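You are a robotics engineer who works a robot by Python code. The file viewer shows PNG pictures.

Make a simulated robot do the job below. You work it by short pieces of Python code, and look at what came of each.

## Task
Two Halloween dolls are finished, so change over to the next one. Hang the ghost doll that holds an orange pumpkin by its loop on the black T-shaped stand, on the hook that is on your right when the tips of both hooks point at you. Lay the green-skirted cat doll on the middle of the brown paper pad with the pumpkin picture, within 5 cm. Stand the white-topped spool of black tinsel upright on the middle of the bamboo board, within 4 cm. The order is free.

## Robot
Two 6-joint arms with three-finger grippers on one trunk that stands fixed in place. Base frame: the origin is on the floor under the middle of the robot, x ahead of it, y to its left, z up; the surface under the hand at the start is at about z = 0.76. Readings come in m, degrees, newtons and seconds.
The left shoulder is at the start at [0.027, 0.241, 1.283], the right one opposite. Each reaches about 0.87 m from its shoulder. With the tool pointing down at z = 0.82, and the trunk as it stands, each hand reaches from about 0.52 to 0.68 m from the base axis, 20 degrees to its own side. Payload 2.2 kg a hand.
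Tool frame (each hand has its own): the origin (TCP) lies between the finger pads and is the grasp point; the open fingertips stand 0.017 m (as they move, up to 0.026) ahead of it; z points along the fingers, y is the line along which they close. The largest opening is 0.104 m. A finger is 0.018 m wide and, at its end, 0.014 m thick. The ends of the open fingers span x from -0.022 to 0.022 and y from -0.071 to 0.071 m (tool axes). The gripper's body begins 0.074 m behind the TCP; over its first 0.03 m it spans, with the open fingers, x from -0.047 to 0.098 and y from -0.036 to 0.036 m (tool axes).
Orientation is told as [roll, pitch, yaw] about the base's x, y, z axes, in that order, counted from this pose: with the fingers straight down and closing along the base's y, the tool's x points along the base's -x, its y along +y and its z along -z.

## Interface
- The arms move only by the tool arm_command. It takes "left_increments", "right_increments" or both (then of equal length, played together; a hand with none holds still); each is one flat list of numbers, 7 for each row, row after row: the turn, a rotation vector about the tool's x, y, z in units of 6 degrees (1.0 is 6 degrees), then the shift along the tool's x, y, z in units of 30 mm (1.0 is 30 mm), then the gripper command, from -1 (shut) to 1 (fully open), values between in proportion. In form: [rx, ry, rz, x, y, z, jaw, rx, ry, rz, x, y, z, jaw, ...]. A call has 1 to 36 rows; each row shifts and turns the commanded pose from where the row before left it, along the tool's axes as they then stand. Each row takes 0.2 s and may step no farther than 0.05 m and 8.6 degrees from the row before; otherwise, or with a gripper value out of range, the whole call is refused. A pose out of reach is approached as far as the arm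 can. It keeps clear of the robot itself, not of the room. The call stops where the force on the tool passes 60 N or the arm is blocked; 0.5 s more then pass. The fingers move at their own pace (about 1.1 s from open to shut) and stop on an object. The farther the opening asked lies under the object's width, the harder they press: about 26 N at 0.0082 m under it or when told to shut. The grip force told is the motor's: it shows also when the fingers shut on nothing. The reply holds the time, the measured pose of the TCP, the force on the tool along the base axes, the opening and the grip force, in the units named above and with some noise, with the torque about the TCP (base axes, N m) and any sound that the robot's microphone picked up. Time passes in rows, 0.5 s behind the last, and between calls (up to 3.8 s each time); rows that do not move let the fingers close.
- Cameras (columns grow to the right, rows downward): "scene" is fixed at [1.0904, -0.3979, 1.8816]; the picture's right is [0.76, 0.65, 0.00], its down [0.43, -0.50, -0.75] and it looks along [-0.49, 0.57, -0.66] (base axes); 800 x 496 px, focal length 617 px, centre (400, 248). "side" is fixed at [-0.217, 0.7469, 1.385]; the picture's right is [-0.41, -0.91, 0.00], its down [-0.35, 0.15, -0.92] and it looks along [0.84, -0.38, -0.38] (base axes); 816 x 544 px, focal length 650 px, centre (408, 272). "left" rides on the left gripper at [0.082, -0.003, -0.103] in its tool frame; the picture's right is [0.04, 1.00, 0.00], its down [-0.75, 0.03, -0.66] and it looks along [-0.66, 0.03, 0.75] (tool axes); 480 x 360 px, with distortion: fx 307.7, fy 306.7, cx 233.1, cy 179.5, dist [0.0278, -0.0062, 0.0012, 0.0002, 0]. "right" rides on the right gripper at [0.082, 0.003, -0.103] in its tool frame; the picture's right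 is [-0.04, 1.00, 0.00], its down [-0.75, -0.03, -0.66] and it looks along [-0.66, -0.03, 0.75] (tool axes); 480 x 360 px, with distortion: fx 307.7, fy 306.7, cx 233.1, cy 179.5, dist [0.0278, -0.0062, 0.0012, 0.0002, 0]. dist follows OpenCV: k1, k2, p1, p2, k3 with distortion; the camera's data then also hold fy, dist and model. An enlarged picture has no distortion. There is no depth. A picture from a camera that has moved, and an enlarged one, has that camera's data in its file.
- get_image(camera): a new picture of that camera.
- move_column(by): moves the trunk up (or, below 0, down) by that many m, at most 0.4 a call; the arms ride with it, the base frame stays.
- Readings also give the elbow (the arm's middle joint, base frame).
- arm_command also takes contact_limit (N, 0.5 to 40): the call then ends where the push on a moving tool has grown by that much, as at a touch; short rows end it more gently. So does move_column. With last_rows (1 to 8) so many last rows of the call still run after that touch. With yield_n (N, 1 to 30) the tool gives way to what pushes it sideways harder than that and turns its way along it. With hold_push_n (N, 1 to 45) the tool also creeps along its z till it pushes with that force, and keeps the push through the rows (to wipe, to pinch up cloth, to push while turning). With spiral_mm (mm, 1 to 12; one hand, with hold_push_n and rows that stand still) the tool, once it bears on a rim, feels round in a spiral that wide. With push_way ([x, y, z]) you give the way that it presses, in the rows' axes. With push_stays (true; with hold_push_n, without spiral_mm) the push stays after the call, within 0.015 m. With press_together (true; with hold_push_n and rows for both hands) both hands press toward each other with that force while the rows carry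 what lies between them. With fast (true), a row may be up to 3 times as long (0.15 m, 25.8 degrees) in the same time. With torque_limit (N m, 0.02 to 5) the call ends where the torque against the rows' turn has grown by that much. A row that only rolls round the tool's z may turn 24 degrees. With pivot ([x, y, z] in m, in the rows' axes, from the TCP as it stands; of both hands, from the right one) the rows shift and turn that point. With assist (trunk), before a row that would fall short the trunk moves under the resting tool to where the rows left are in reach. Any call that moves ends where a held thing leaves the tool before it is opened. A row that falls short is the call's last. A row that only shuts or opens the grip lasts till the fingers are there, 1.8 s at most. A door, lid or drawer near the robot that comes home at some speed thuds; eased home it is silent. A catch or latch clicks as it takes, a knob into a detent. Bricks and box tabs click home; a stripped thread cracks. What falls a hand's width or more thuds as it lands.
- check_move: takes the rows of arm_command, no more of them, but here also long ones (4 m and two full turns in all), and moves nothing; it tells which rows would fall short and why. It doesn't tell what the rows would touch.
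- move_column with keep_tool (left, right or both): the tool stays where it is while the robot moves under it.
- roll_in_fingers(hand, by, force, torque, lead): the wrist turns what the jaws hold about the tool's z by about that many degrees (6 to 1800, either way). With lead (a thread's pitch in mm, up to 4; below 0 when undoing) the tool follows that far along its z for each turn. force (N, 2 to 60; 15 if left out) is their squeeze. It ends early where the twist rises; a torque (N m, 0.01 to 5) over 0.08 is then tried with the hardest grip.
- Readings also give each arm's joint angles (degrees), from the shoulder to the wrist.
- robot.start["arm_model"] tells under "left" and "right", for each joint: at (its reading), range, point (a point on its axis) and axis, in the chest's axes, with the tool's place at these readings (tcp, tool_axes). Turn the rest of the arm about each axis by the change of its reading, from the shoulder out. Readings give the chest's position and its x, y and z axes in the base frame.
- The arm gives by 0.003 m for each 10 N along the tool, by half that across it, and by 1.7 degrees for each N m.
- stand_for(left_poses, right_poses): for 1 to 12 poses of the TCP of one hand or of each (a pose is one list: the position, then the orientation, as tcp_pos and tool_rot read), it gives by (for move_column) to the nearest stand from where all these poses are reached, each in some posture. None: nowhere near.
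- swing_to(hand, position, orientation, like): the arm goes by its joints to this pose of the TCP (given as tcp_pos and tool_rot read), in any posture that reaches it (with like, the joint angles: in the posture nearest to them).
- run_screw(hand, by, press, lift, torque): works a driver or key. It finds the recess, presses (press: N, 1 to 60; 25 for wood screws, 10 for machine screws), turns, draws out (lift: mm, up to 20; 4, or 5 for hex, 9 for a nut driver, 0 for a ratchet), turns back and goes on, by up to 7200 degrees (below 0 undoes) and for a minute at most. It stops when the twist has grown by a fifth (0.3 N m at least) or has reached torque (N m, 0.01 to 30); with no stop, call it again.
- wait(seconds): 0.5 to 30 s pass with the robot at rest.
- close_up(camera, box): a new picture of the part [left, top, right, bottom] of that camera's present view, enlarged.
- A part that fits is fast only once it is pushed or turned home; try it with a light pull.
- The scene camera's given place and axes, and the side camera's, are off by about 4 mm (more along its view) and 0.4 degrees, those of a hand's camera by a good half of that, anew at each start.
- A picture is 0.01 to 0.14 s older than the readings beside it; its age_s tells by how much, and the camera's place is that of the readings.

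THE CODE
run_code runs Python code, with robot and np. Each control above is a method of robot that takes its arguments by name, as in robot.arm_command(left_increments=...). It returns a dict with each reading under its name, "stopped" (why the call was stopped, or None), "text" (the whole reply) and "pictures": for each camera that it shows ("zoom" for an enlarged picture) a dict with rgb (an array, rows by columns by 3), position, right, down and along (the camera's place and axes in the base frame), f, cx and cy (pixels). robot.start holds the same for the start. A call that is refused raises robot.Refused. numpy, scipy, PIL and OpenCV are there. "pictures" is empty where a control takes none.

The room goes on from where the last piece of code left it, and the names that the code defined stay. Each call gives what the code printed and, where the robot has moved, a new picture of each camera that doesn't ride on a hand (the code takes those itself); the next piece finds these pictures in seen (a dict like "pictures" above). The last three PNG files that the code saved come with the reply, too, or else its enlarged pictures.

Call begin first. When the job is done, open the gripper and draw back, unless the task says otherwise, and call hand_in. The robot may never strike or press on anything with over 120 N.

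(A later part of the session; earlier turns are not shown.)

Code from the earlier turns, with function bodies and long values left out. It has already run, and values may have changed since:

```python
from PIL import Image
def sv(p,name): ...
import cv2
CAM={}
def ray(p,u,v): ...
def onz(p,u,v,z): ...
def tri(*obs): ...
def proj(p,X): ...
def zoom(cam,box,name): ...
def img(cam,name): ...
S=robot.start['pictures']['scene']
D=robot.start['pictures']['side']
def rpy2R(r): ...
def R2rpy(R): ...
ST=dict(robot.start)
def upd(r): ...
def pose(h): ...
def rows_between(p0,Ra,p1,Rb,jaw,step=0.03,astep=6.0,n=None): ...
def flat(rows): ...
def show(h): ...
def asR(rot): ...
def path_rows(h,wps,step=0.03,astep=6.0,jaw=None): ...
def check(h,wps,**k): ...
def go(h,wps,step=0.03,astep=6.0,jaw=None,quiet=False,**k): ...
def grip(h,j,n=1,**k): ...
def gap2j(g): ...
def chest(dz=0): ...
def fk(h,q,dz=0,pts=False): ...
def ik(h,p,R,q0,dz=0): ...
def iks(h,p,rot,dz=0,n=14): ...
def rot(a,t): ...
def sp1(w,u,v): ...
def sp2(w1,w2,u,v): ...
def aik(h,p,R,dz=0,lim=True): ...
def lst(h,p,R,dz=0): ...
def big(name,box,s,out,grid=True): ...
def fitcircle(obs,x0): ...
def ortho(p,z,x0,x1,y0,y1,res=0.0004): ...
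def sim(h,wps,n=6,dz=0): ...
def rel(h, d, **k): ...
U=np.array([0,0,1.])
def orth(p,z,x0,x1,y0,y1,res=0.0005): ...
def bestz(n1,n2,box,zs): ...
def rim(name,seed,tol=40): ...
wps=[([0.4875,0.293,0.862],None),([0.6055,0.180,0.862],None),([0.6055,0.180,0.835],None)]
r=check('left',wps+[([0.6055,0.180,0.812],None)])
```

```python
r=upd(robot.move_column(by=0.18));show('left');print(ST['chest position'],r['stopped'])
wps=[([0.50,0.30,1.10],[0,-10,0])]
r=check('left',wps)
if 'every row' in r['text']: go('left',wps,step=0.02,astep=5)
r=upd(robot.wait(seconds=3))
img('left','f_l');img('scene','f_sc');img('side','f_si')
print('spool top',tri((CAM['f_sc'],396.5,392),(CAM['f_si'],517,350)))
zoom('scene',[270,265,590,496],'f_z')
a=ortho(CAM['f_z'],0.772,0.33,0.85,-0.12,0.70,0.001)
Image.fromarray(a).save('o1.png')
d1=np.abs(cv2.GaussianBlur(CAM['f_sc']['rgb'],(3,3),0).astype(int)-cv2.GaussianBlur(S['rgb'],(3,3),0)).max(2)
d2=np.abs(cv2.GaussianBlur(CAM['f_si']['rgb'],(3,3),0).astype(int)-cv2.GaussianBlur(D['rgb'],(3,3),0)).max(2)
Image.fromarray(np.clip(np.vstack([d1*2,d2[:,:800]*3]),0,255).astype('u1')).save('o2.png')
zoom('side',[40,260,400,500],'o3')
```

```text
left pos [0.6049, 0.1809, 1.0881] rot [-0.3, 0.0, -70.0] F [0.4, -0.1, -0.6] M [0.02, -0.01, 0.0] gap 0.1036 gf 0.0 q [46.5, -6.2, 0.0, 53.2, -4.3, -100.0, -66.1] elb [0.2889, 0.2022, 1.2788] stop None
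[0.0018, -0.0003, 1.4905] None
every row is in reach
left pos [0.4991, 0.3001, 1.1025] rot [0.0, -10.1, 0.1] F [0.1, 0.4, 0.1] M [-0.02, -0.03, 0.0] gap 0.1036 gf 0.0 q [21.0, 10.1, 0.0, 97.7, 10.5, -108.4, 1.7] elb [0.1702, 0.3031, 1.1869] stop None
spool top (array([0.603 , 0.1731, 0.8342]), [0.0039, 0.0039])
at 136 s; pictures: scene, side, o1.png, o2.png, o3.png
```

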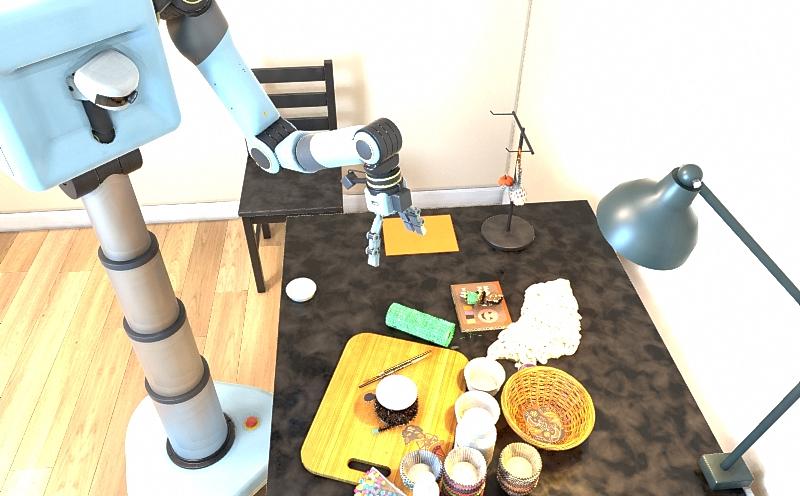

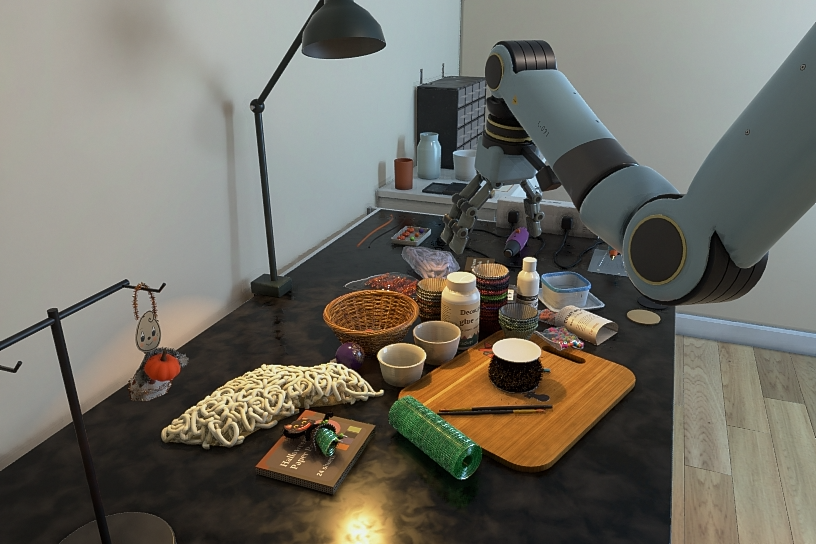

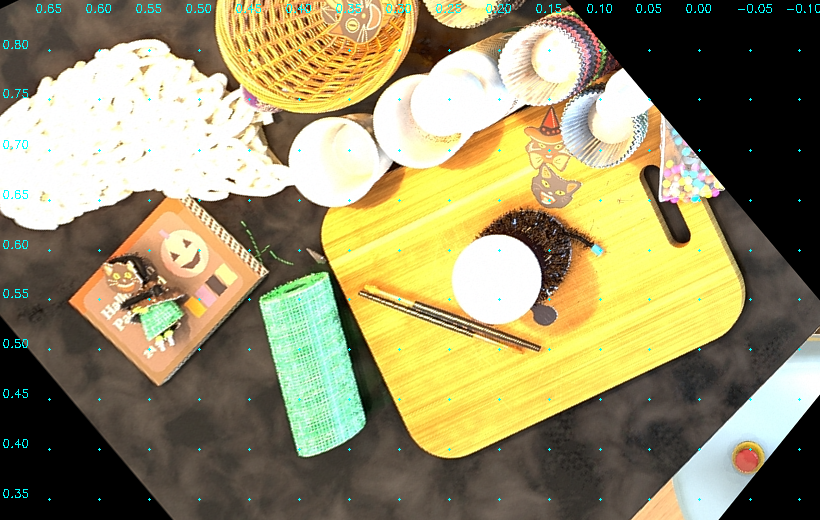

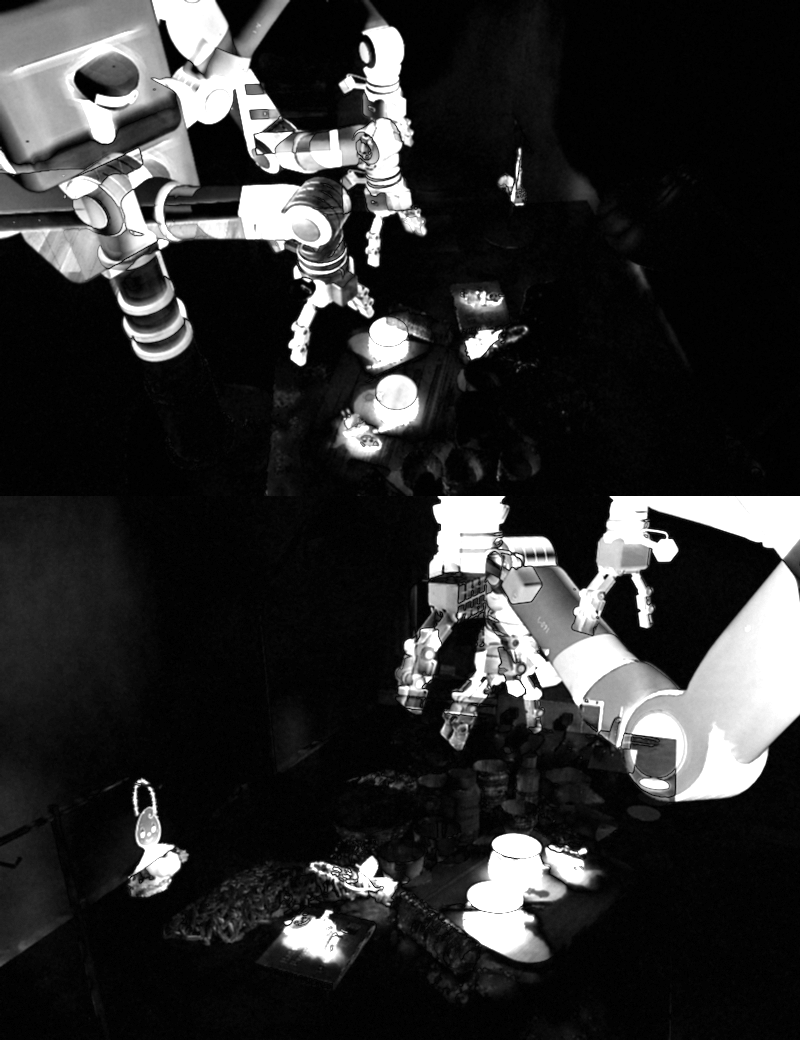

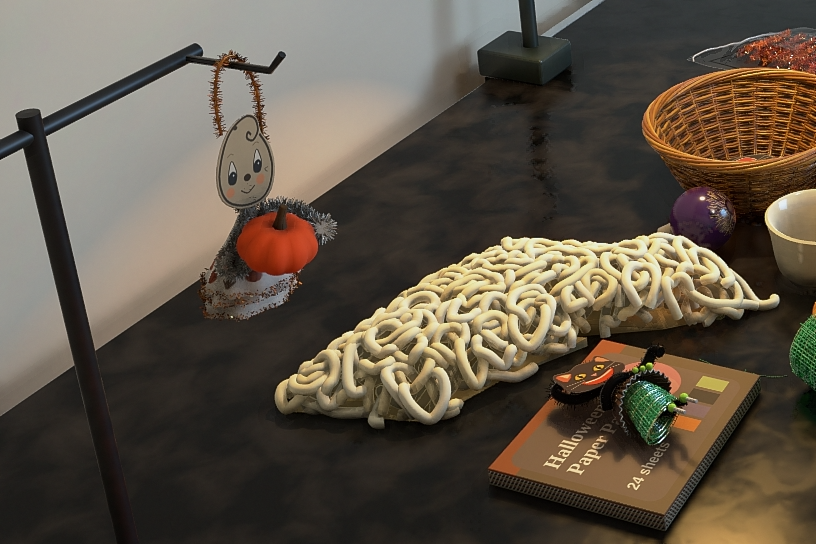

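Request:
hand_in()

```text
Handed in.
```

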